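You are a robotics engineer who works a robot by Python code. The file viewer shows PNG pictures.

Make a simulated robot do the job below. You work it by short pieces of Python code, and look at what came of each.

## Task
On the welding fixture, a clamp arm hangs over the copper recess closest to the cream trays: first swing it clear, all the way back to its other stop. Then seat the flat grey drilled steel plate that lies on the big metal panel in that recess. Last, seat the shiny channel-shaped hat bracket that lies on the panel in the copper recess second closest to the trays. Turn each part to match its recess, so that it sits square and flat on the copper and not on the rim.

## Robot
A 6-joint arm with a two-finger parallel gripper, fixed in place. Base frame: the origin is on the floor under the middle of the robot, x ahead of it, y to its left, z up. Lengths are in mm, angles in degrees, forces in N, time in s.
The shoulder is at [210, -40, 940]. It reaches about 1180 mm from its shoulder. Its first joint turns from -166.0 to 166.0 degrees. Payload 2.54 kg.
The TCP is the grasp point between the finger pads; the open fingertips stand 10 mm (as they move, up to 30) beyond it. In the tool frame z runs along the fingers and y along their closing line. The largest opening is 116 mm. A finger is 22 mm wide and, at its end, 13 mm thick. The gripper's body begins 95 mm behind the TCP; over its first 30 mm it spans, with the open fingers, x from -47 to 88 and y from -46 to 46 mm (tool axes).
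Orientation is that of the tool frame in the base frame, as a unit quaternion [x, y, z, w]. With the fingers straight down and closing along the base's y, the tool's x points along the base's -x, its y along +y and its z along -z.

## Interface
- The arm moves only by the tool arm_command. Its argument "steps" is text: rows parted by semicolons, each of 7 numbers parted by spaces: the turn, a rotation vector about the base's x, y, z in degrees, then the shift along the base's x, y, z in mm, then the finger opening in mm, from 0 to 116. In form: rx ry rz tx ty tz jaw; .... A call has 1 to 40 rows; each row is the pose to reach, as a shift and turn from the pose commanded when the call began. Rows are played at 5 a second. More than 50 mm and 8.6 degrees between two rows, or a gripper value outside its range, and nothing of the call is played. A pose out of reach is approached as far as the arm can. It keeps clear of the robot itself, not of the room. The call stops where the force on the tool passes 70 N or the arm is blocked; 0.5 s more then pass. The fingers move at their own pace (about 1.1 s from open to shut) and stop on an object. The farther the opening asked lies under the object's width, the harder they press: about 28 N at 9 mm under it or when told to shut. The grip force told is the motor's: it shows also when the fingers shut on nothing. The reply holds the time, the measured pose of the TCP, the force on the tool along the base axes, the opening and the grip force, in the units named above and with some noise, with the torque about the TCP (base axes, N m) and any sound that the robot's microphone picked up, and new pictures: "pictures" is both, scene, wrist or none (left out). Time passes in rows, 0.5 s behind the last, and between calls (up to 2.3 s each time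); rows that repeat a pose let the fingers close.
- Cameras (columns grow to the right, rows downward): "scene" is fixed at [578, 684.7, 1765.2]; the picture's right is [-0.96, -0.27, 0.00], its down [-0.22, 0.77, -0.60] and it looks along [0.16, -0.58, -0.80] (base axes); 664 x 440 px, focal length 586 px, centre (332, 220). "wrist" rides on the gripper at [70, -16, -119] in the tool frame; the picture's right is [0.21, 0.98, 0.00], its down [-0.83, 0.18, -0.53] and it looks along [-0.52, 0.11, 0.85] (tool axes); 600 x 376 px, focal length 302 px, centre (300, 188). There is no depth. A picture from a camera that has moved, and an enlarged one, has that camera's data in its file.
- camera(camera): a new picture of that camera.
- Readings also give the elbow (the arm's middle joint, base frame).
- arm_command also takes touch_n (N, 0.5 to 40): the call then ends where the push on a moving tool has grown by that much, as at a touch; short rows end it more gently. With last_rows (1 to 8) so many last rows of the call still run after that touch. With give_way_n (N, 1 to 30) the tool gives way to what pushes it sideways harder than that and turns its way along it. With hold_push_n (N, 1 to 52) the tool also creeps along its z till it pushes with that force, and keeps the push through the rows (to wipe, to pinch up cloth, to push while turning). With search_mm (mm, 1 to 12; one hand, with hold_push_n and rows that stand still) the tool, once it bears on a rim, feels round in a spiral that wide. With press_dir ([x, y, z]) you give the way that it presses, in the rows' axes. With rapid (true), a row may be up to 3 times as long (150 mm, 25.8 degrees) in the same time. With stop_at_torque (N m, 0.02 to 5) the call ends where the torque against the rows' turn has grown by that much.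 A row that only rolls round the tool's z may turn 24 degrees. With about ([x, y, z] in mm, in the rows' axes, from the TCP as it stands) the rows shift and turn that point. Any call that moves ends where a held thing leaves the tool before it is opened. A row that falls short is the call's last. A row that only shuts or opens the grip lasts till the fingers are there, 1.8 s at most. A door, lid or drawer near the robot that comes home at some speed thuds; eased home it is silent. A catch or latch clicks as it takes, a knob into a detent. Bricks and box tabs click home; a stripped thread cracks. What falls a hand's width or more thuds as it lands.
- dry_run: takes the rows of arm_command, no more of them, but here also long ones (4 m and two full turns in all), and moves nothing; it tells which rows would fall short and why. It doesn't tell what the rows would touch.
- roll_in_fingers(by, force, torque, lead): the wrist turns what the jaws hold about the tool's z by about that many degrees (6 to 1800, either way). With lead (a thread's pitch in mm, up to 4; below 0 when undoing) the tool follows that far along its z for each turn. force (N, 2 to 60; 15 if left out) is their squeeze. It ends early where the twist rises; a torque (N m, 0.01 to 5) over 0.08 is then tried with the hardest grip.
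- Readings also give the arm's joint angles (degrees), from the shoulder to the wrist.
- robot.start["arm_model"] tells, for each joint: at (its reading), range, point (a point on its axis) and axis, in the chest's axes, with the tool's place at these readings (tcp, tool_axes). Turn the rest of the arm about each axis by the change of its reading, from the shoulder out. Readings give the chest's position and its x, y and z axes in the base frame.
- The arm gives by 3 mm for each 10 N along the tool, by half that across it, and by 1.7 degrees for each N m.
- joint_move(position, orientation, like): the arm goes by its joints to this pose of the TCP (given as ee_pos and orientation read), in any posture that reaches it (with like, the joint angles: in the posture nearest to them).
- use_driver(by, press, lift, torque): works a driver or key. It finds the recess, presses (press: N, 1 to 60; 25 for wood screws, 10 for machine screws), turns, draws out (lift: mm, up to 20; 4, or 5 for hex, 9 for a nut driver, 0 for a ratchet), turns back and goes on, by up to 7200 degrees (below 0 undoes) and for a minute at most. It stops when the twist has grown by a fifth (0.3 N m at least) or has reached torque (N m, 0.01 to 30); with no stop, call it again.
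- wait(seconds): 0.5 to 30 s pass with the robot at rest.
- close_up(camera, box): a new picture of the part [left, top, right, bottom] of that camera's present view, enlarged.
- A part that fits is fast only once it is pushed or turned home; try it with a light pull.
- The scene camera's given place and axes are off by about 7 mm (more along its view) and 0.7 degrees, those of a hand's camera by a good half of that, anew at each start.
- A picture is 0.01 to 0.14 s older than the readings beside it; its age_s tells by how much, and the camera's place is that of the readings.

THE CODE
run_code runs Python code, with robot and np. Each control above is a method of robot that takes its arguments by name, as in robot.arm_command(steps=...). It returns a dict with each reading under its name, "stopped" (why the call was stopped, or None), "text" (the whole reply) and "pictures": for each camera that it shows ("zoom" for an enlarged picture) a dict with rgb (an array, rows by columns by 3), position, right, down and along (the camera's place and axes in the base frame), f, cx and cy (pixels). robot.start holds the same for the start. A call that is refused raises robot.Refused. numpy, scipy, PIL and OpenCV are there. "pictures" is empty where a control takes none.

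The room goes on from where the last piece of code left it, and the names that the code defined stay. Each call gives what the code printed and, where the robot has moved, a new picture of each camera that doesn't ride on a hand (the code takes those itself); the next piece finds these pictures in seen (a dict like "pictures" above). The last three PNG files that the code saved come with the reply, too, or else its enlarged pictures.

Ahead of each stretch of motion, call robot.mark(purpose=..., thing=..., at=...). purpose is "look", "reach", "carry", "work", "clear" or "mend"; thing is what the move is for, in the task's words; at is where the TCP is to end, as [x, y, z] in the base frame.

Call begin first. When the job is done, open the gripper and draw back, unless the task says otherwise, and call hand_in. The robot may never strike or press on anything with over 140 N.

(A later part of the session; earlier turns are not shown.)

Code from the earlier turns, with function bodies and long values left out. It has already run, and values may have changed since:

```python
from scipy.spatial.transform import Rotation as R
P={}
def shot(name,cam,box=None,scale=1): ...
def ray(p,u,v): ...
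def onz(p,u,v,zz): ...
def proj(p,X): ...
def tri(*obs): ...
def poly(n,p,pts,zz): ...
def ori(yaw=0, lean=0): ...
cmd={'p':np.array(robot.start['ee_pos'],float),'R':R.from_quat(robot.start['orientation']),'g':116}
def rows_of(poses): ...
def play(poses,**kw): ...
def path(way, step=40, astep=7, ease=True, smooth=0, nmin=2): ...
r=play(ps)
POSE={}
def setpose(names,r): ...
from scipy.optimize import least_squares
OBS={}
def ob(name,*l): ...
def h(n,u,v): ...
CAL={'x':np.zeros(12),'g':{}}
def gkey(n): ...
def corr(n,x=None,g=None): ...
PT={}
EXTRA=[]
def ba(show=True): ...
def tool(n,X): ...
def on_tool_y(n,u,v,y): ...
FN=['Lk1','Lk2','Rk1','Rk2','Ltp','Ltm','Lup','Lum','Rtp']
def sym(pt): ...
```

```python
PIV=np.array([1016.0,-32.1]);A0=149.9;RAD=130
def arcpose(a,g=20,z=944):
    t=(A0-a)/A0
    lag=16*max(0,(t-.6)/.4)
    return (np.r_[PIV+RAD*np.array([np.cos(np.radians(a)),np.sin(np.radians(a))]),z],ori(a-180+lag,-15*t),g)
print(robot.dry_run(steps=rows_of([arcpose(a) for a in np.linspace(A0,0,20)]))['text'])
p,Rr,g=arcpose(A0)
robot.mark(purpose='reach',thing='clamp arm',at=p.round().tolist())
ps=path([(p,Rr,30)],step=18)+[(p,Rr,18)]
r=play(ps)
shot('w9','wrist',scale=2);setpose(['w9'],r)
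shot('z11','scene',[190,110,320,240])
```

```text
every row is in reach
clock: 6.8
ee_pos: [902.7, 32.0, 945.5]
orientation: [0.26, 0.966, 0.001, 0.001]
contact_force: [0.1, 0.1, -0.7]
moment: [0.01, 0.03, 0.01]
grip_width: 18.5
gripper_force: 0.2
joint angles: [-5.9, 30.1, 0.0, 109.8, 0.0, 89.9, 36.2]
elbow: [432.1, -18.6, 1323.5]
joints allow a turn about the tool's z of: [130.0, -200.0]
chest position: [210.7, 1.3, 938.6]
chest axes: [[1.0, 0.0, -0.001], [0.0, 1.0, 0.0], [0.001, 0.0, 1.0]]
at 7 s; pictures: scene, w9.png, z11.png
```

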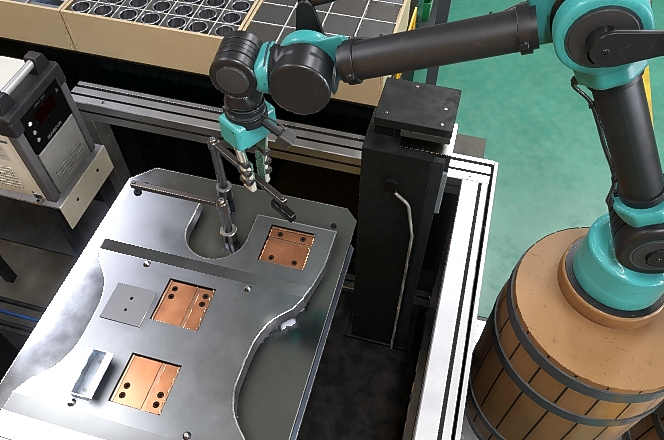

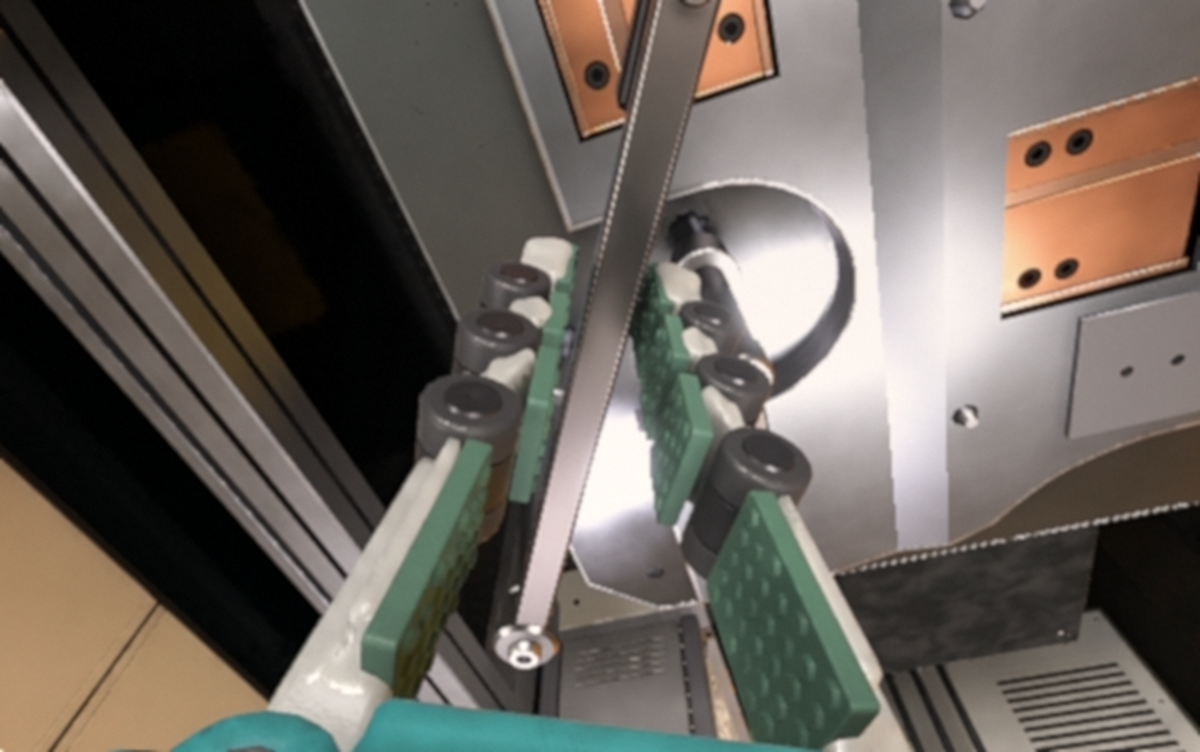

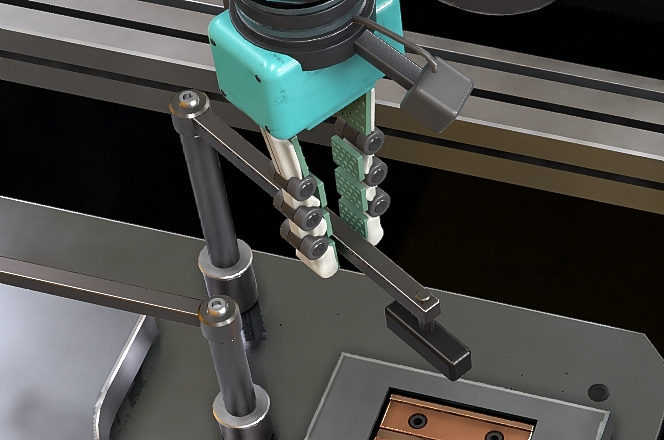

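```python
def ang(r):
    d=np.array(r['ee_pos'][:2])-PIV;return np.degrees(np.arctan2(d[1],d[0])),np.linalg.norm(d)
robot.mark(purpose='work',thing='clamp arm',at=arcpose(0)[0].round().tolist())
ps=[arcpose(a,18) for a in np.linspace(A0,-3,41)[1:]]
print(robot.dry_run(steps=rows_of(ps))['text'])
r=play(ps,touch_n=10)
print(r['stopped'],ang(r))
shot('w10','wrist',scale=2);setpose(['w10'],r)
```

```text
every row is in reach
clock: 21.6
ee_pos: [1145.6, -34.3, 945.8]
orientation: [0.983, 0.127, 0.131, -0.019]
contact_force: [-0.9, 4.0, -0.4]
moment: [0.06, 0.02, -0.02]
grip_width: 19.2
gripper_force: 2.5
joint angles: [0.7, 58.0, 0.0, 88.8, 4.4, 75.4, 164.0]
elbow: [590.2, -44.3, 1173.7]
joints allow a turn about the tool's z of: [0.0, -330.0]
chest position: [209.6, -1.0, 938.4]
chest axes: [[1.0, -0.0001, -0.0012], [0.0001, 1.0, -0.0001], [0.0012, 0.0001, 1.0]]
stopped in row 40: the force on the tool changed by as much as was asked; the commanded pose now lies on the row's line, as far along as the tool got
stopped in row 40: the force on the tool changed by as much as was asked; the commanded pose now lies on the row's line, as far along as the tool got (np.float64(-0.9725201341359346), np.float64(129.61867149450336))
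at 22 s; pictures: scene, w10.png
```

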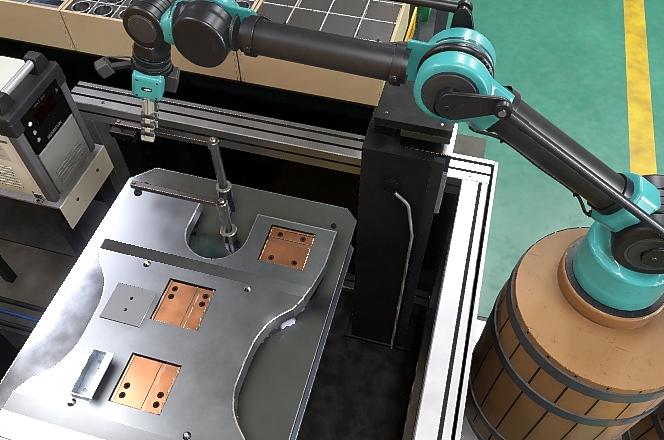

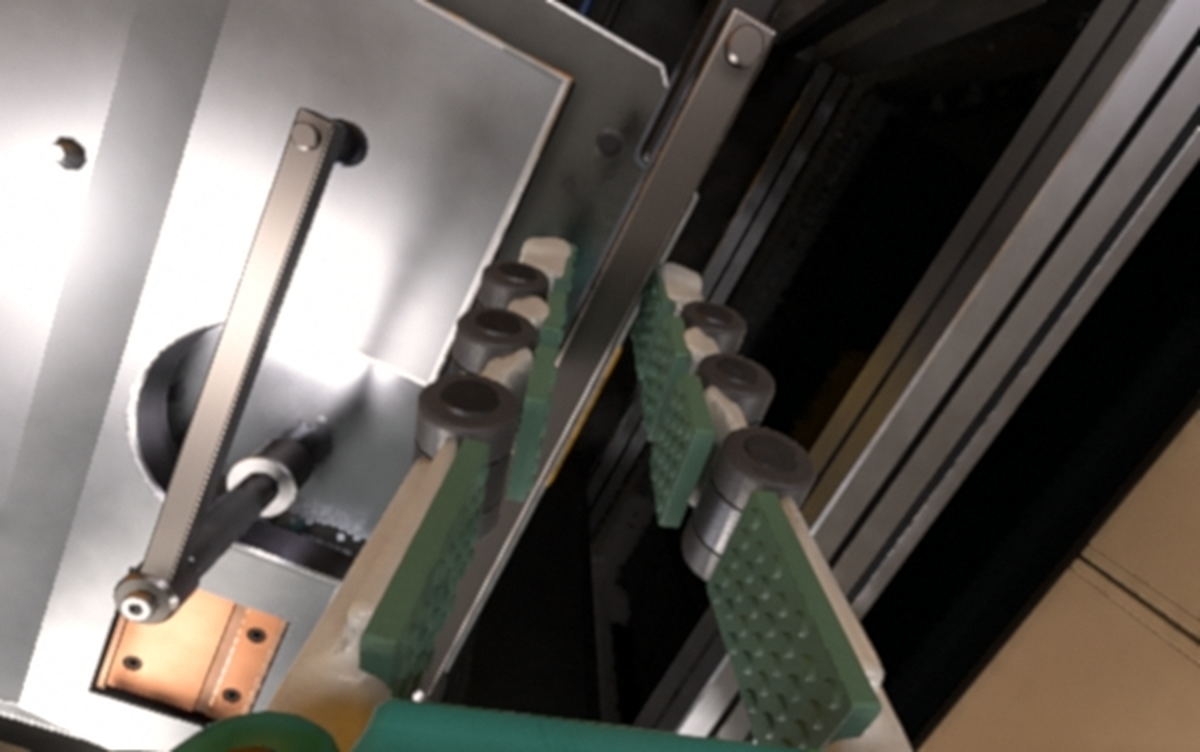

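```python
shot('w11','wrist',[20,270,180,370],scale=2)
shot('w12','wrist',[130,0,400,110],scale=2)
shot('z12','scene',[95,105,235,205],scale=2)
setpose(['w11','w12'],r)
```

```text
at 22 s; pictures: w11.png, w12.png, z12.png
```

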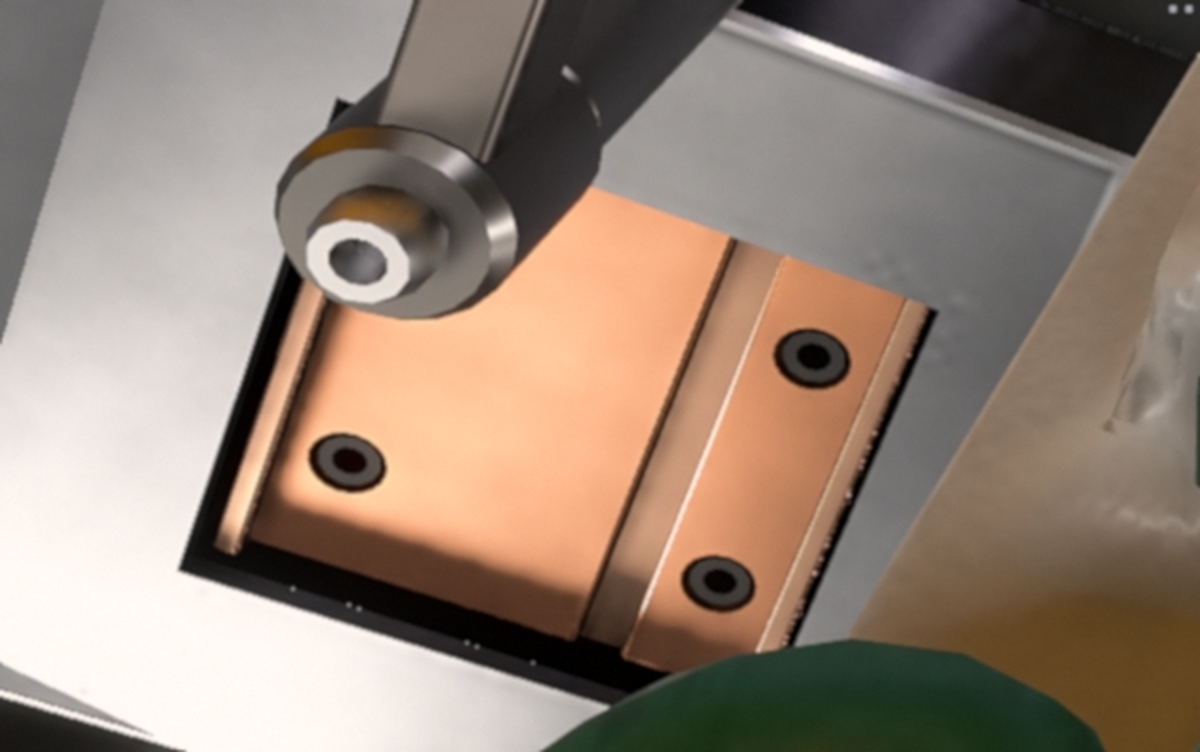

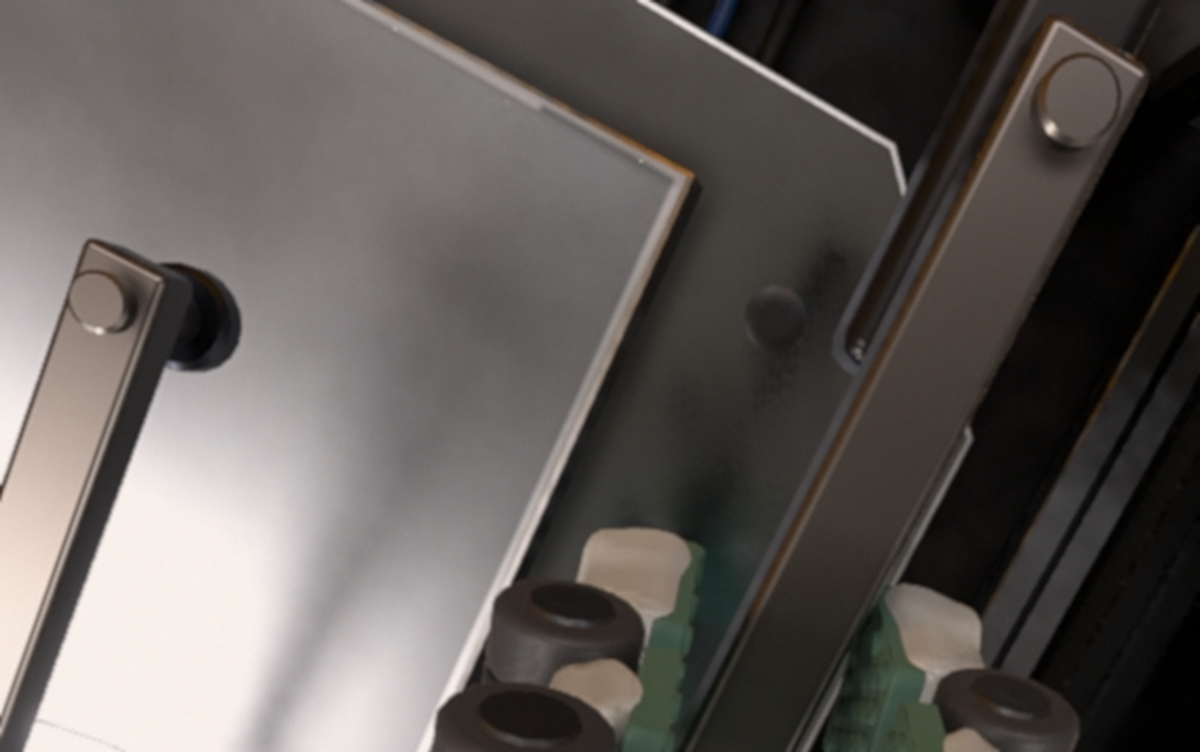

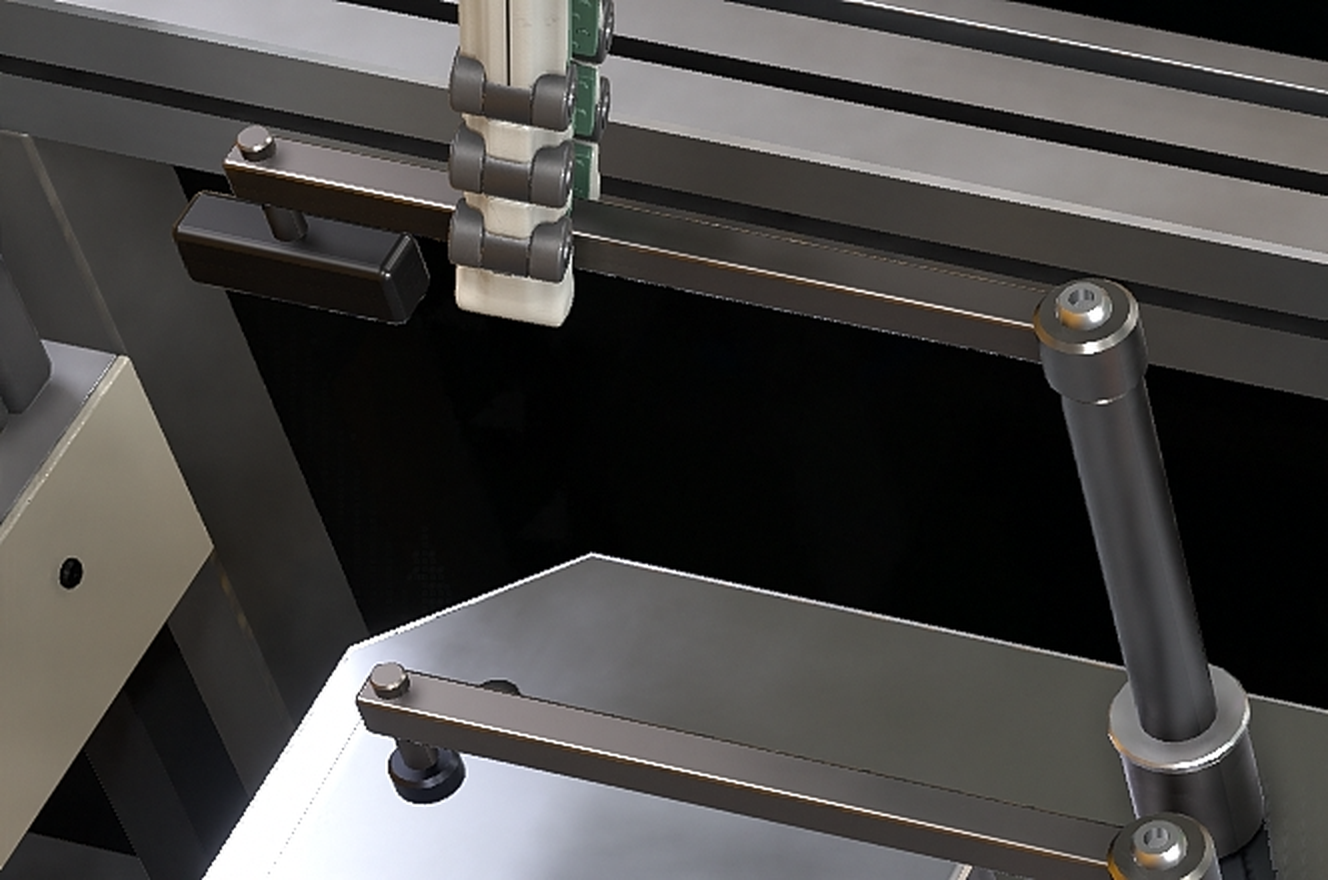

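```python
ob('post2',h('w11',358,261),h('z12',1155,836));ob('post1',h('z12',1080,296))
ob('r1a',h('w11',812,358));ob('r1b',h('w11',718,583));ob('r1d',h('w11',348,462))
ob('R1pm',h('w11',939,309));ob('R1pp',h('w11',337,98));ob('R1mp',h('w11',178,570),('z5',414,416))
OBS['arm2tip']=[h('z12',388,675),h('w6',828,714),h('w12',96,299)]
ob('armtipB',h('z12',254,138),h('w12',1081,97))
ba()
for k in FN:print(k,tool('w7',PT[k]))
d=PT['armtipB']-PT['post1'];print(np.degrees(np.arctan2(d[1],d[0])),np.linalg.norm(d[:2]))
poly('plate',corr('z4'),[(255,85),(514,149),(395,385),(126,314)],PT['ph1'][2])
poly('plate',corr('w5'),[(729/2,495/2),(1001/2,432/2),(969/2,651/2),(727/2,703/2)],PT['ph1'][2])
poly('rec1',corr('z5'),[(251,178),(479,228),(414,416),(176,360)],PT['R1pp'][2])
for n,u,v in [h('w4',443,630),h('w4',420,637),h('w4',952,467),h('w4',978,460),h('w11',240,550),h('w11',216,545),h('w11',905,300),h('w11',760,650)]:
    print(onz(corr(n),u,v,PT['r1a'][2]+2))
```

```text
cost 43.038986169786384 n 84 max 3.24661175448405
[-4.47, 0.67, 17.19, -0.35, 0.27, 0.31, -1.41, 5.23, 2.58, 0.1, 0.05, -0.25]
[2.41, 3.03, 4.0, 0.14, 0.12, 0.1, 0.56, 1.55, 2.95, 0.08, 0.08, 0.11]
r1a [866.   42.  775.6] [0.7 0.5 3.5]
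r1b [817.9  42.  775.7] [0.7 0.6 3.5]
r1c [865.9  99.9 775.7] [0.7 0.6 3.5]
r1d [817.9 100.1 775.5] [0.8 0.7 3.4]
R1pm [888.6  26.6 781.7] [0.6 0.5 3.5]
R1pp [888.7 115.3 782.1] [0.7 0.7 3.5]
armtip [841.8  68.7 936.7] [0.6 0.4 3.3]
post1 [1015.9  -32.4  937.9] [0.7 0.8 3.5]
post2 [968.1  65.5 882.5] [0.6 0.5 3.3]
r2a [1016.1  219.2  784. ] [0.8 1.  3.5]
r2b [1016.2  236.3  784.1] [0.8 1.  3.5]
r2c [953.7 219.2 784.4] [0.8 1.  3.5]
r2d [953.6 236.1 784.4] [0.8 1.  3.5]
ph1 [1079.9  264.3  795.4] [0.9 1.1 3.6]
ph2 [1080.   288.3  795.2] [0.9 1.2 3.5]
R2pm [1031.6  202.9  790.4] [0.8 0.9 3.5]
R2pp [1032.1  291.8  790.3] [0.9 1.2 3.5]
R2mp [938.6 291.5 790.5] [0.9 1.2 3.5]
R2mm [938.1 202.8 791.2] [0.8 0.9 3.5]
hole [769.9 -18.7 758.9] [0.9 0.8 3.4]
arm2tip [1150.1   65.7  879.3] [0.8 0.7 3.5]
c1 [ 659.5 -251.6  965. ] [1.6 0.8 3.4]
c2 [ 593.2 -202.5  966.2] [1.5 0.8 3.4]
c3 [ 595.1 -156.9  964.7] [1.4 0.8 3.3]
c4 [ 705.5 -161.9  963.6] [1.4 0.8 3.4]
Lk1 [ 840.8   11.6 1010.9] [0.6 0.5 3.3]
Lk2 [ 840.7   10.7 1034.3] [0.6 0.5 3.2]
Rk1 [ 891.1   99.4 1010.7] [0.6 0.5 3.2]
Rk2 [ 891.7   99.9 1034.4] [0.6 0.5 3.2]
Ltp [848.6  21.4 982.9] [0.6 0.5 3.3]
Ltm [867.5  10.9 984.5] [0.6 0.5 3.3]
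Lup [ 848.    20.1 1005.3] [0.6 0.5 3.3]
Lum [ 867.4    9.1 1004.3] [0.6 0.6 3.3]
Rtp [886.6  87.8 983.8] [0.6 0.5 3.3]
R1mp [794.5 115.5 781.8] [0.9 0.7 3.4]
armtipB [1215.6  -32.1  934.5] [1.1 0.7 3.7]
Lk1 [ 13.2 -50.6  -1. ]
Lk2 [ 12.9 -51.5 -24.4]
Rk1 [13.2 50.5 -0.6]
Rk2 [ 12.9  51.3 -24.3]
Ltp [ 11.3 -38.3  27. ]
Ltm [-10.4 -38.   25.4]
Lup [ 11.2 -39.8   4.6]
Lum [-11.1 -39.6   5.6]
Rtp [11.3 38.2 26.2]
0.07073071553942593 199.72082119194175
plate ctr [1079.4  276.6  795.4]
[[1118.6, 240.1], [1040.4, 239.9], [1039.9, 313.3], [1118.6, 313.2]]
   len 78.1 ang -179.8   len 73.5 ang 90.4   len 78.7 ang -0.1   len 73.1 ang -90.0
plate ctr [1079.5  275.7  795.4]
[[1039.1, 238.6], [1041.1, 312.5], [1119.6, 312.4], [1118.2, 239.4]]
   len 73.9 ang 88.5   len 78.5 ang -0.0   len 73.0 ang -91.1   len 79.1 ang -179.4
rec1 ctr [841.5  71.3 782.1]
[[888.4, 27.2], [794.8, 26.8], [794.4, 115.6], [888.4, 115.5]]
   len 93.6 ang -179.7   len 88.8 ang 90.3   len 94.1 ang -0.0   len 88.3 ang -90.0
[886.5  32.1 777.6]
[886.5  28.4 777.6]
[886.6 109.9 777.6]
[886.8 113.6 777.6]
[796.9 109.7 777.6]
[796.4 113.2 777.6]
[884.1  32.2 777.6]
[809.8  31.7 777.6]
at 22 s; pictures: none, as the robot has not moved
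```

```python
for n in ['w0','w3','w9','w10']:
    p=P[n];pp,Rr=POSE[n]
    M=np.array([p['right'],p['down'],p['along']]).T
    print(n,tool(n,p['position']),np.round((Rr.inv()*R.from_matrix(M)).as_rotvec(degrees=True),2).tolist())
def on_tool_x(n,u,v,x):
    o,d=ray(corr(n),u,v);p,Rr=POSE[n];o=Rr.inv().apply(o-p);d=Rr.inv().apply(d);return o+d*(x-o[0])/d[0]
for w_,l,rr in [(115.6,(116,130),(477,203)),(75.4,(379/2,251/2),(838/2,348/2)),(18.5,(518/2,272/2),(715/2,314/2))]:
    print(w_,on_tool_x('w3',*l,13.2),on_tool_x('w3',*rr,13.2))
print(robot.camera(camera='wrist')['text'])
print(arcpose(-1)[0],np.round(arcpose(-1)[1].as_quat(),3).tolist())
cmd['p'],cmd['R'],_=arcpose(-1.0)
for lean in [2,3,4]:
    print(lean,robot.dry_run(steps=rows_of([(cmd['p']+[-20,2,50],cmd['R'],50),([1050,130,1000],ori(-80,0),70),([1065,276,880],ori(0,lean),86),([1080,276,840],ori(0,lean),86),([1080,276,812],ori(0,lean),86)]))['text'])
```

```text
w0 [  69.4  -14.9 -117. ] [-27.18, -21.81, 75.45]
w3 [  71.7  -15.8 -117.7] [-26.93, -21.72, 75.54]
w9 [  70.6  -14.3 -115.8] [-27.02, -21.94, 75.5]
w10 [  70.7  -15.7 -117.1] [-27.1, -22.02, 75.36]
115.6 [ 13.2 -70.9 -17.5] [ 13.2  68.8 -18.7]
75.4 [ 13.2 -50.4  -1. ] [13.2 49.5 -2.4]
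18.5 [ 13.2 -22.3   2.9] [13.2 21.8  2.2]
taken
[1146.   -34.4  944. ] [0.983, 0.132, 0.13, -0.017]
2 every row is in reach
3 every row is in reach
4 every row is in reach
at 22 s; pictures: scene
```

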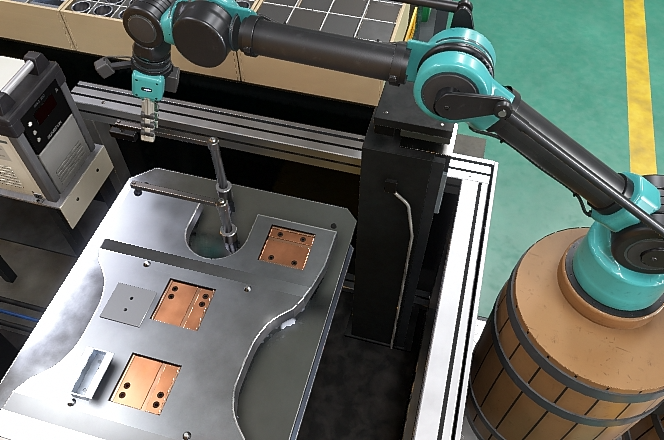

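```python
def ext(w):return 28-47.8+np.sqrt(50.8**2-(w/2+12.25-28.65)**2)
p0=cmd['p'].copy();Rc=cmd['R']
up=p0+[-22,2,52]
way=[([1058,120,1000],ori(-95,-2),65),([1050,255,935],ori(-22,4),84),([1075,276,862],ori(0,3),84)]
ps1=[(p0,Rc,40)]+[(p0+(up-p0)*t,Rc,40) for t in (.2,.6,1)]
save=dict(cmd);cmd.update(p=up,g=40);ps2=path(way,smooth=4,astep=7.5);cmd.update(save)
t=robot.dry_run(steps=rows_of(ps1+ps2))['text'];print(len(ps2),t)
if 'every row' in t:
    robot.mark(purpose='clear',thing='clamp arm',at=up.round().tolist())
    r=play(ps1)
    if r['stopped'] is None:
        robot.mark(purpose='reach',thing='flat grey drilled steel plate',at=[1079,276,819])
        r=play(ps2)
        shot('w13','wrist',scale=2);shot('w14','wrist',[200,40,420,200],scale=2);setpose(['w13','w14'],r)
        shot('z13','scene',[60,230,190,340],scale=2)
```

```text
25 every row is in reach
clock: 24.3
ee_pos: [1122.8, -34.5, 997.3]
orientation: [0.983, 0.13, 0.131, -0.016]
contact_force: [-0.4, -0.1, -0.7]
moment: [-0.03, 0.01, 0.02]
grip_width: 40.1
gripper_force: 0.2
joint angles: [0.7, 53.2, 0.0, 85.7, 4.1, 75.4, 163.7]
elbow: [566.4, -43.6, 1207.5]
joints allow a turn about the tool's z of: [0.0, -330.0]
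chest position: [209.6, -1.2, 938.4]
chest axes: [[1.0, 0.0, -0.0012], [0.0, 1.0, 0.0003], [0.0012, -0.0003, 1.0]]
clock: 30.2
ee_pos: [1075.2, 276.1, 862.5]
orientation: [0.001, 1.0, -0.003, 0.025]
contact_force: [-0.1, -0.1, 0.8]
moment: [-0.01, -0.02, 0.0]
grip_width: 82.4
gripper_force: 0.1
joint angles: [-20.4, 68.4, 0.0, 89.2, -1.2, 87.3, 20.5]
elbow: [596.9, 102.3, 1106.3]
joints allow a turn about the tool's z of: [150.0, -190.0]
chest position: [210.5, 0.5, 939.2]
chest axes: [[1.0, 0.0, -0.0012], [0.0, 1.0, -0.0007], [0.0012, 0.0007, 1.0]]
at 30 s; pictures: scene, w13.png, w14.png, z13.png
```

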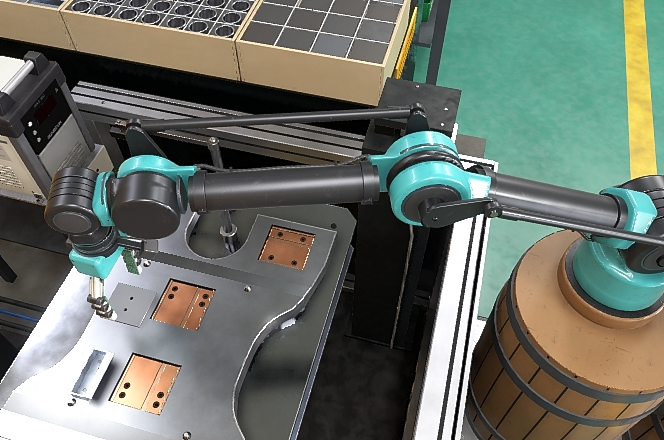

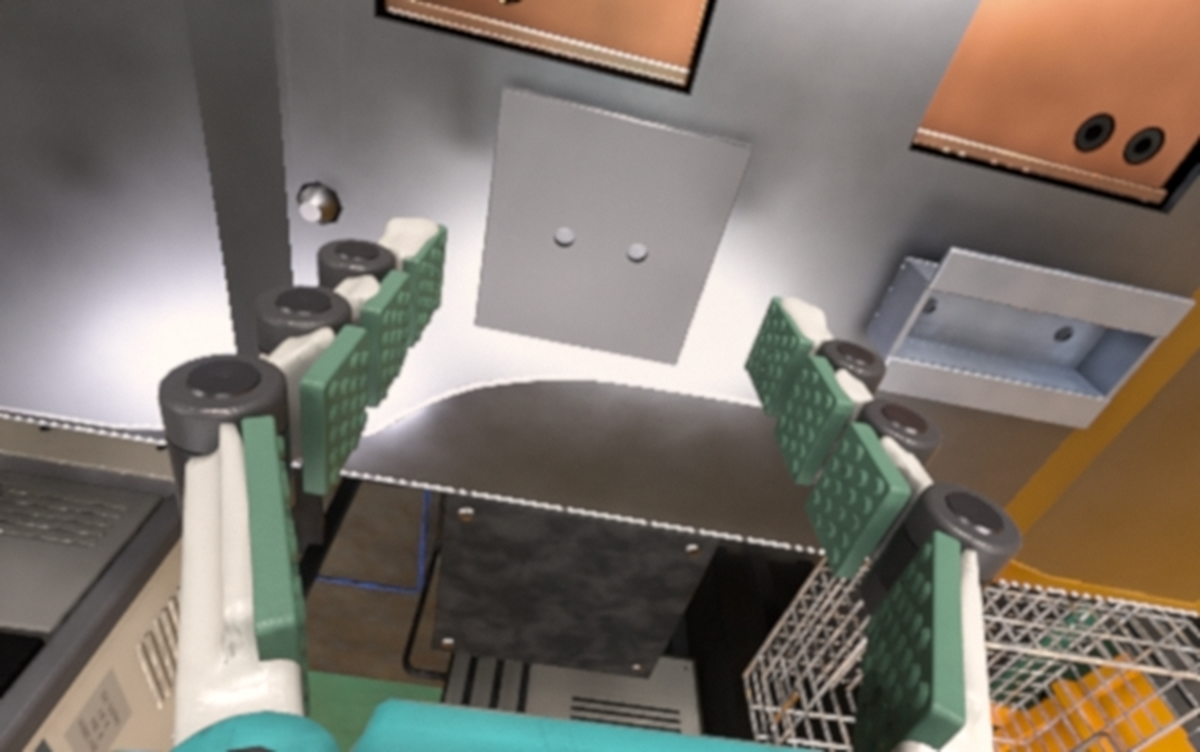

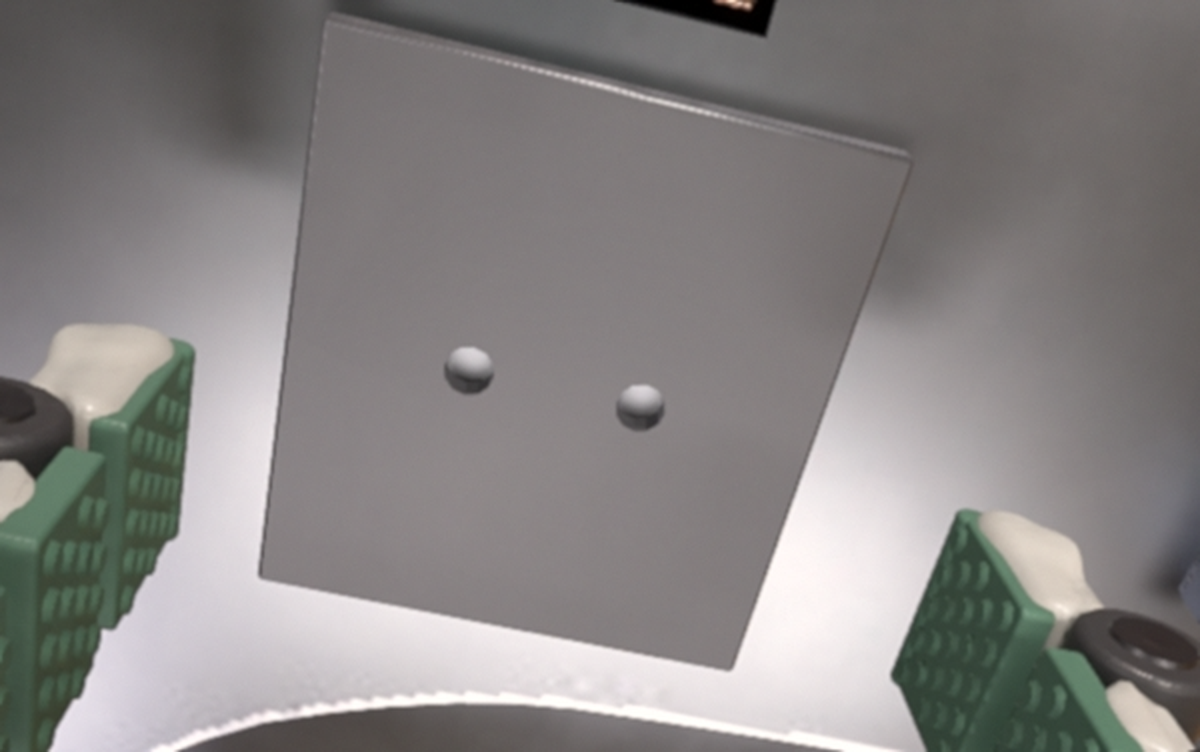

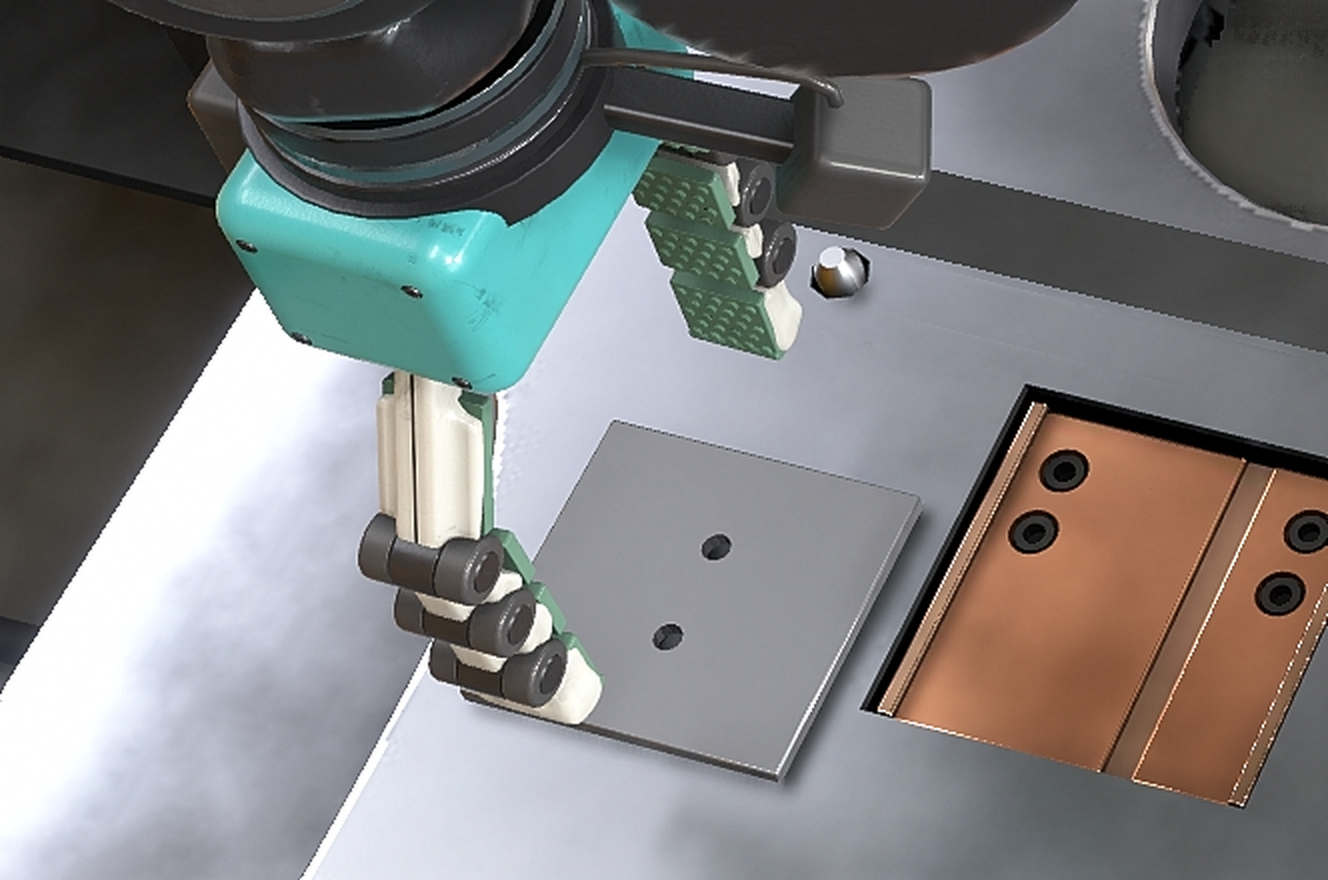

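```python
ob('ph1',h('w14',469,370),h('z13',716,547));ob('ph2',h('w14',640,408),h('z13',668,637))
ob('Pmm',h('w14',326,20),h('z13',920,496),h('w5',729,495));ob('Pmp',h('w14',912,160),h('z13',779,776),h('w5',1001,432))
ob('Ppm',h('w14',260,576),h('z13',614,420),h('w5',727,703));ob('Ppp',h('w14',732,670),('z4',126,314),h('w5',969,651))
ob('R2pp',h('w14',767,38),h('z13',861,710));ob('R2pm',h('w13',375,15),h('z13',1027,384))
ba()
for k in FN:print(k,tool('w7',PT[k]))
poly('plate',corr('w14'),[(326/2,20/2),(912/2,160/2),(732/2,670/2),(260/2,576/2)],PT['ph1'][2])
print(tool('w13',P['w13']['position']))
o=corr('w14')
for a,b in [(h('w14',195,346),h('z13',779,360)),(h('w14',178,536),h('z13',692,338)),(h('w13',353,252),h('z13',782,254)),(h('w13',852,355),h('z13',547,675))]:
    print(tri((corr(a[0]),*a[1:]),(corr(b[0]),*b[1:])))
shot('w15','wrist',[420,50,600,220],scale=2);setpose(['w15'],r)
```

```text
cost 50.77545202532843 n 112 max 3.391629442887165
[-5.98, 0.35, 18.09, -0.36, 0.34, 0.29, -1.33, 5.53, 2.95, 0.12, 0.03, -0.27]
[2.08, 2.95, 2.83, 0.14, 0.11, 0.06, 0.43, 1.51, 2.87, 0.08, 0.07, 0.1]
r1a [865.9  41.7 775.5] [0.5 0.4 3.4]
r1b [817.9  41.7 775.5] [0.6 0.5 3.4]
r1c [865.9  99.6 775.5] [0.6 0.5 3.4]
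r1d [817.8  99.8 775.4] [0.6 0.5 3.4]
R1pm [888.6  26.4 781.5] [0.5 0.4 3.4]
R1pp [888.6 115.  782. ] [0.5 0.4 3.4]
armtip [841.9  68.5 936.6] [0.5 0.3 3.3]
post1 [1015.7  -32.4  937.8] [0.7 0.8 3.4]
post2 [968.   65.2 882.3] [0.5 0.3 3.3]
r2a [1016.   218.7  783.7] [0.6 0.5 3.4]
r2b [1016.1  235.8  783.8] [0.6 0.5 3.4]
r2c [953.6 218.8 784.1] [0.7 0.6 3.4]
r2d [953.5 235.7 784.1] [0.7 0.6 3.4]
ph1 [1079.7  263.8  795. ] [0.7 0.5 3.4]
ph2 [1079.9  287.7  794.8] [0.7 0.5 3.4]
R2pm [1031.3  202.6  790.3] [0.6 0.5 3.4]
R2pp [1031.8  291.3  790.1] [0.6 0.6 3.4]
R2mp [938.5 291.1 790.3] [0.7 0.7 3.4]
R2mm [938.  202.4 790.9] [0.7 0.6 3.5]
hole [769.8 -18.9 758.8] [0.7 0.7 3.4]
arm2tip [1149.8   65.5  879. ] [0.7 0.4 3.4]
c1 [ 659.7 -251.6  965. ] [1.3 0.8 3.4]
c2 [ 593.4 -202.6  966.2] [1.2 0.8 3.4]
c3 [ 595.2 -157.   964.6] [1.1 0.8 3.3]
c4 [ 705.6 -162.   963.5] [1.2 0.8 3.4]
Lk1 [ 841.    11.5 1010.7] [0.5 0.4 3.2]
Lk2 [ 840.9   10.6 1034.1] [0.5 0.5 3.2]
Rk1 [ 891.2   99.2 1010.4] [0.5 0.4 3.2]
Rk2 [ 891.9   99.7 1034.2] [0.5 0.4 3.2]
Ltp [848.7  21.3 982.8] [0.5 0.4 3.2]
Ltm [867.7  10.8 984.4] [0.5 0.5 3.2]
Lup [ 848.2   19.9 1005.1] [0.5 0.5 3.2]
Lum [ 867.5    9.  1004.2] [0.6 0.6 3.2]
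Rtp [886.7  87.6 983.6] [0.5 0.3 3.2]
R1mp [794.5 115.1 781.7] [0.6 0.5 3.4]
armtipB [1215.4  -32.4  933.9] [0.9 0.6 3.5]
Pmm [1040.8  239.   793.6] [0.6 0.5 3.4]
Pmp [1040.6  312.5  794.2] [0.7 0.6 3.4]
Ppm [1118.4  239.2  794.6] [0.8 0.5 3.5]
Ppp [1118.8  312.4  794.5] [0.8 0.6 3.4]
Lk1 [ 12.9 -50.6  -0.8]
Lk2 [ 12.6 -51.4 -24.2]
Rk1 [12.9 50.4 -0.3]
Rk2 [ 12.6  51.3 -24.1]
Ltp [ 11.1 -38.4  27.1]
Ltm [-10.6 -38.   25.5]
Lup [ 10.9 -39.7   4.8]
Lum [-11.3 -39.6   5.7]
Rtp [11.1 38.1 26.4]
plate ctr [1079.4  275.7  795. ]
[[1040.6, 239.3], [1040.5, 312.2], [1118.5, 312.3], [1118.2, 239.2]]
   len 72.9 ang 90.1   len 78.0 ang 0.1   len 73.1 ang -90.2   len 77.6 ang 180.0
[  71.2  -15.2 -117.7]
(array([1065.4,  235.4,  838.6]), [0.0, 0.0])
(array([1087.2,  235.4,  839.2]), [0.4, 0.4])
(array([1065.4,  220.8,  861. ]), [0.0, 0.0])
(array([1064.4,  330.6,  863.7]), [0.2, 0.2])
at 30 s; pictures: w15.png
```

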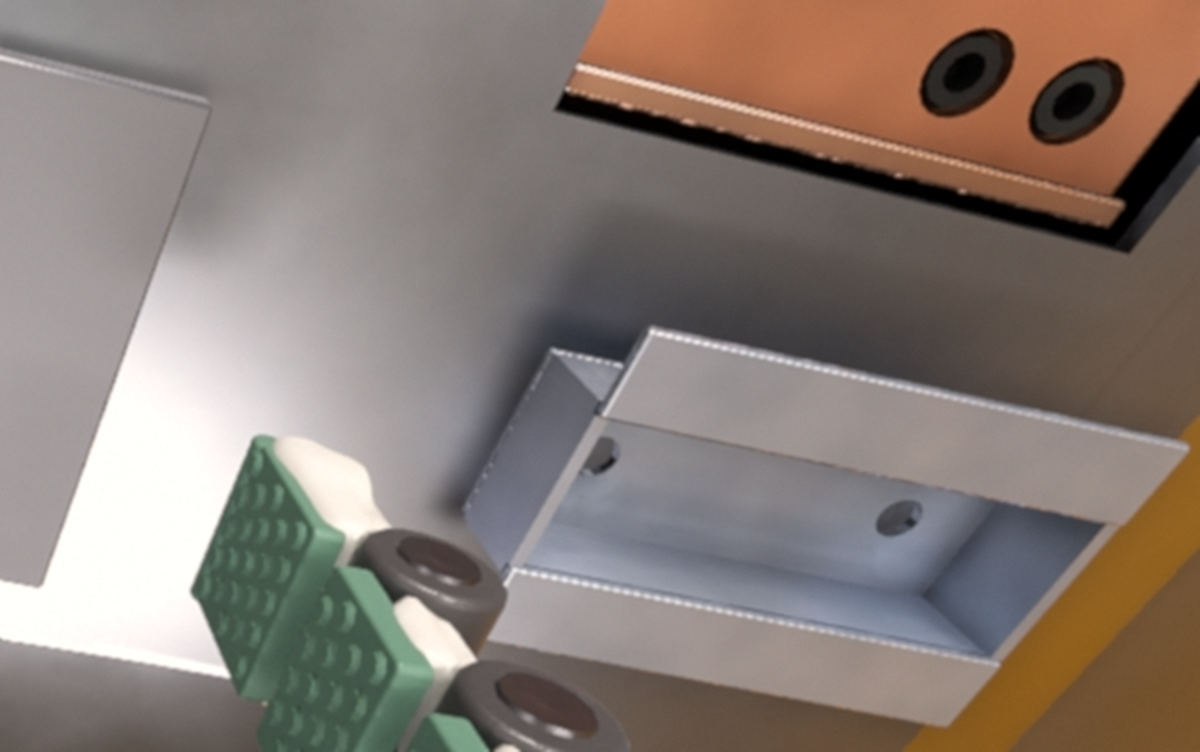

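```python
Rg=R.from_euler('x',0.15,degrees=True)*ori(0.1,3)
G=np.array([1078.4,276.0,817.2])
robot.mark(purpose='reach',thing='flat grey drilled steel plate',at=G.round().tolist())
ps=path([(G,Rg,84)],step=14)+[(G,Rg,63),(G,Rg,63)]
r=play(ps)
shot('w16','wrist',[170,20,450,230],scale=2);setpose(['w16'],r)
shot('z14','scene',[80,260,170,340],scale=2)
```

```text
clock: 32.8
ee_pos: [1077.8, 274.7, 817.7]
orientation: [0.0, 1.0, 0.001, 0.024]
contact_force: [-0.4, 0.2, 1.0]
mean force: [-0.34, -0.68, 0.9]
moment: [0.05, -0.12, -0.01]
grip_width: 73.9
gripper_force: 28.0
joint angles: [-20.1, 69.6, 0.0, 94.3, -0.7, 87.3, 20.3]
elbow: [601.2, 104.0, 1097.1]
joints allow a turn about the tool's z of: [150.0, -190.0]
chest position: [210.5, 0.4, 939.2]
chest axes: [[1.0, 0.0, -0.0012], [0.0, 1.0, -0.0007], [0.0012, 0.0007, 1.0]]
at 33 s; pictures: scene, w16.png, z14.png
```

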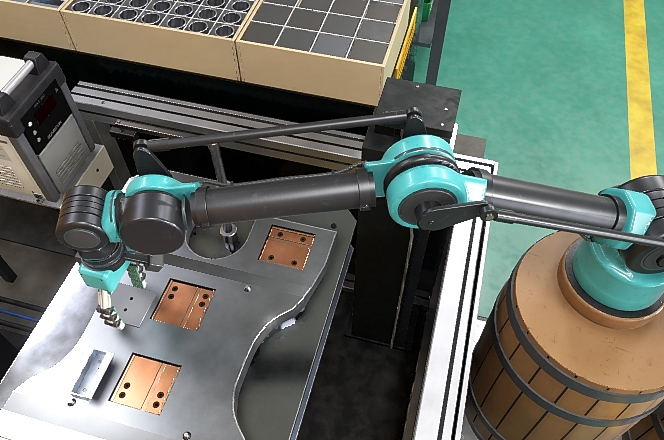

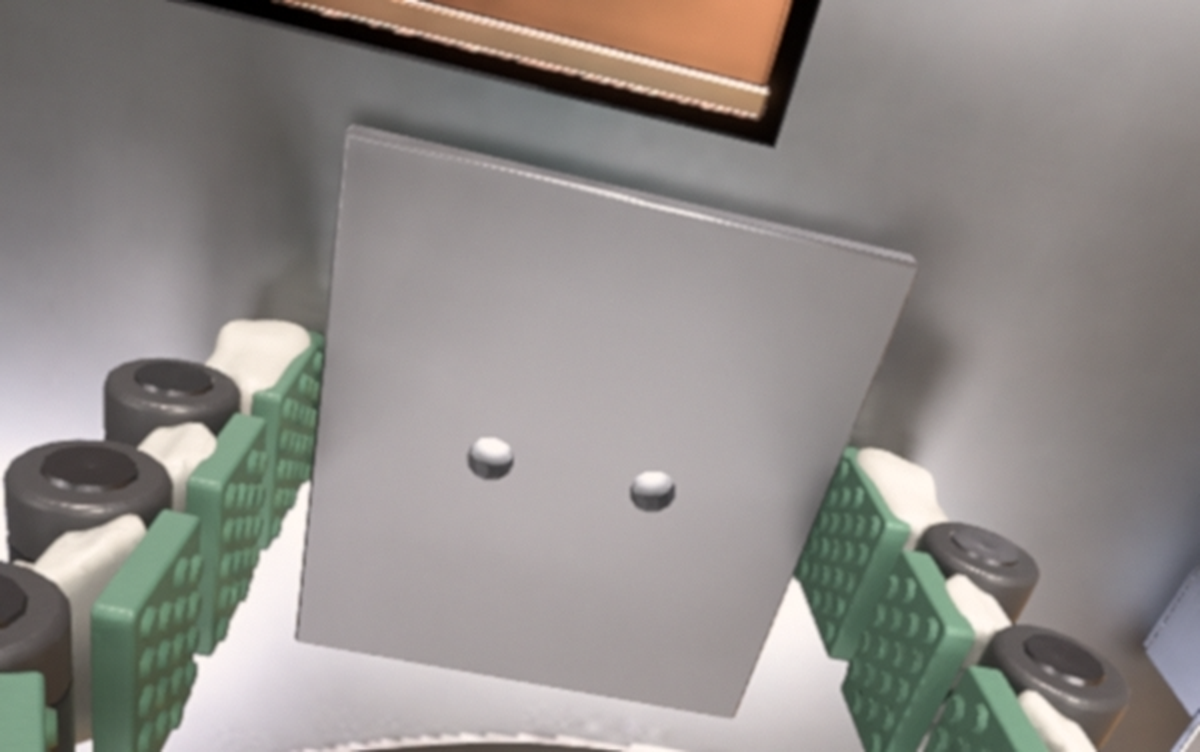

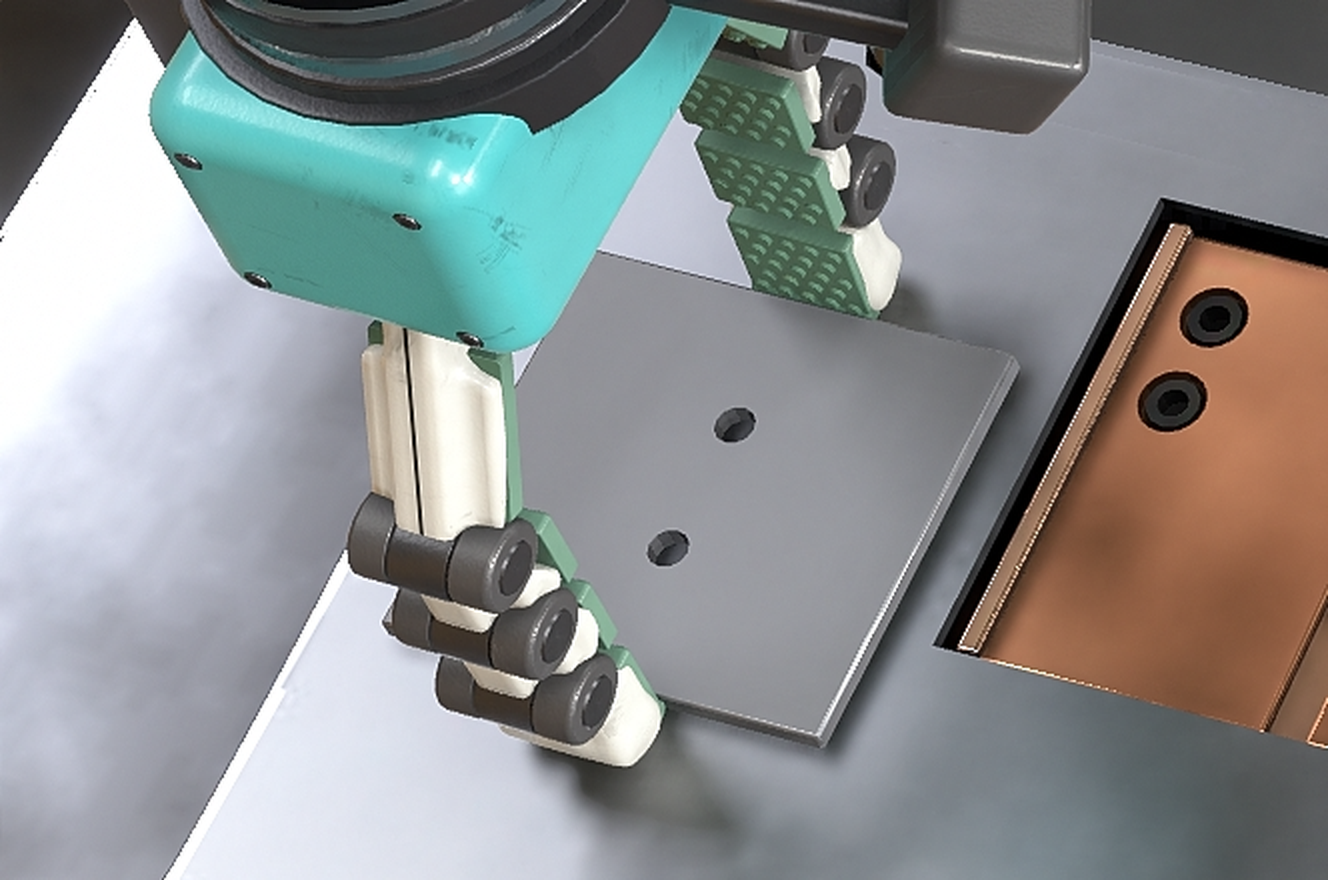

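```python
T1=np.array([840.4,71.0,828])
robot.mark(purpose='carry',thing='flat grey drilled steel plate',at=[840,71,809])
ps=path([(G+[-3,0,42],Rg,63),([905,205,862],Rg,63),(T1+[0,0,28],Rg,63),(T1,Rg,63)],step=28,smooth=1.0)
print(len(ps),robot.dry_run(steps=rows_of(ps))['text'])
r=play(ps)
shot('w17','wrist',[170,20,450,230],scale=2);setpose(['w17'],r)
shot('z15','scene',[235,205,325,285],scale=2)
```

```text
17 every row is in reach
clock: 37.2
ee_pos: [840.4, 70.7, 829.5]
orientation: [0.0, 1.0, 0.001, 0.024]
contact_force: [-0.6, -0.6, -1.9]
moment: [-0.03, 0.02, -0.03]
grip_width: 73.9
gripper_force: 27.7
joint angles: [-10.1, 29.9, 0.0, 129.4, -0.3, 87.2, 10.2]
elbow: [427.6, -0.6, 1326.1]
joints allow a turn about the tool's z of: [160.0, -180.0]
chest position: [210.8, 0.3, 938.7]
chest axes: [[1.0, 0.0, -0.001], [0.0, 1.0, -0.0001], [0.001, 0.0001, 1.0]]
at 37 s; pictures: scene, w17.png, z15.png
```

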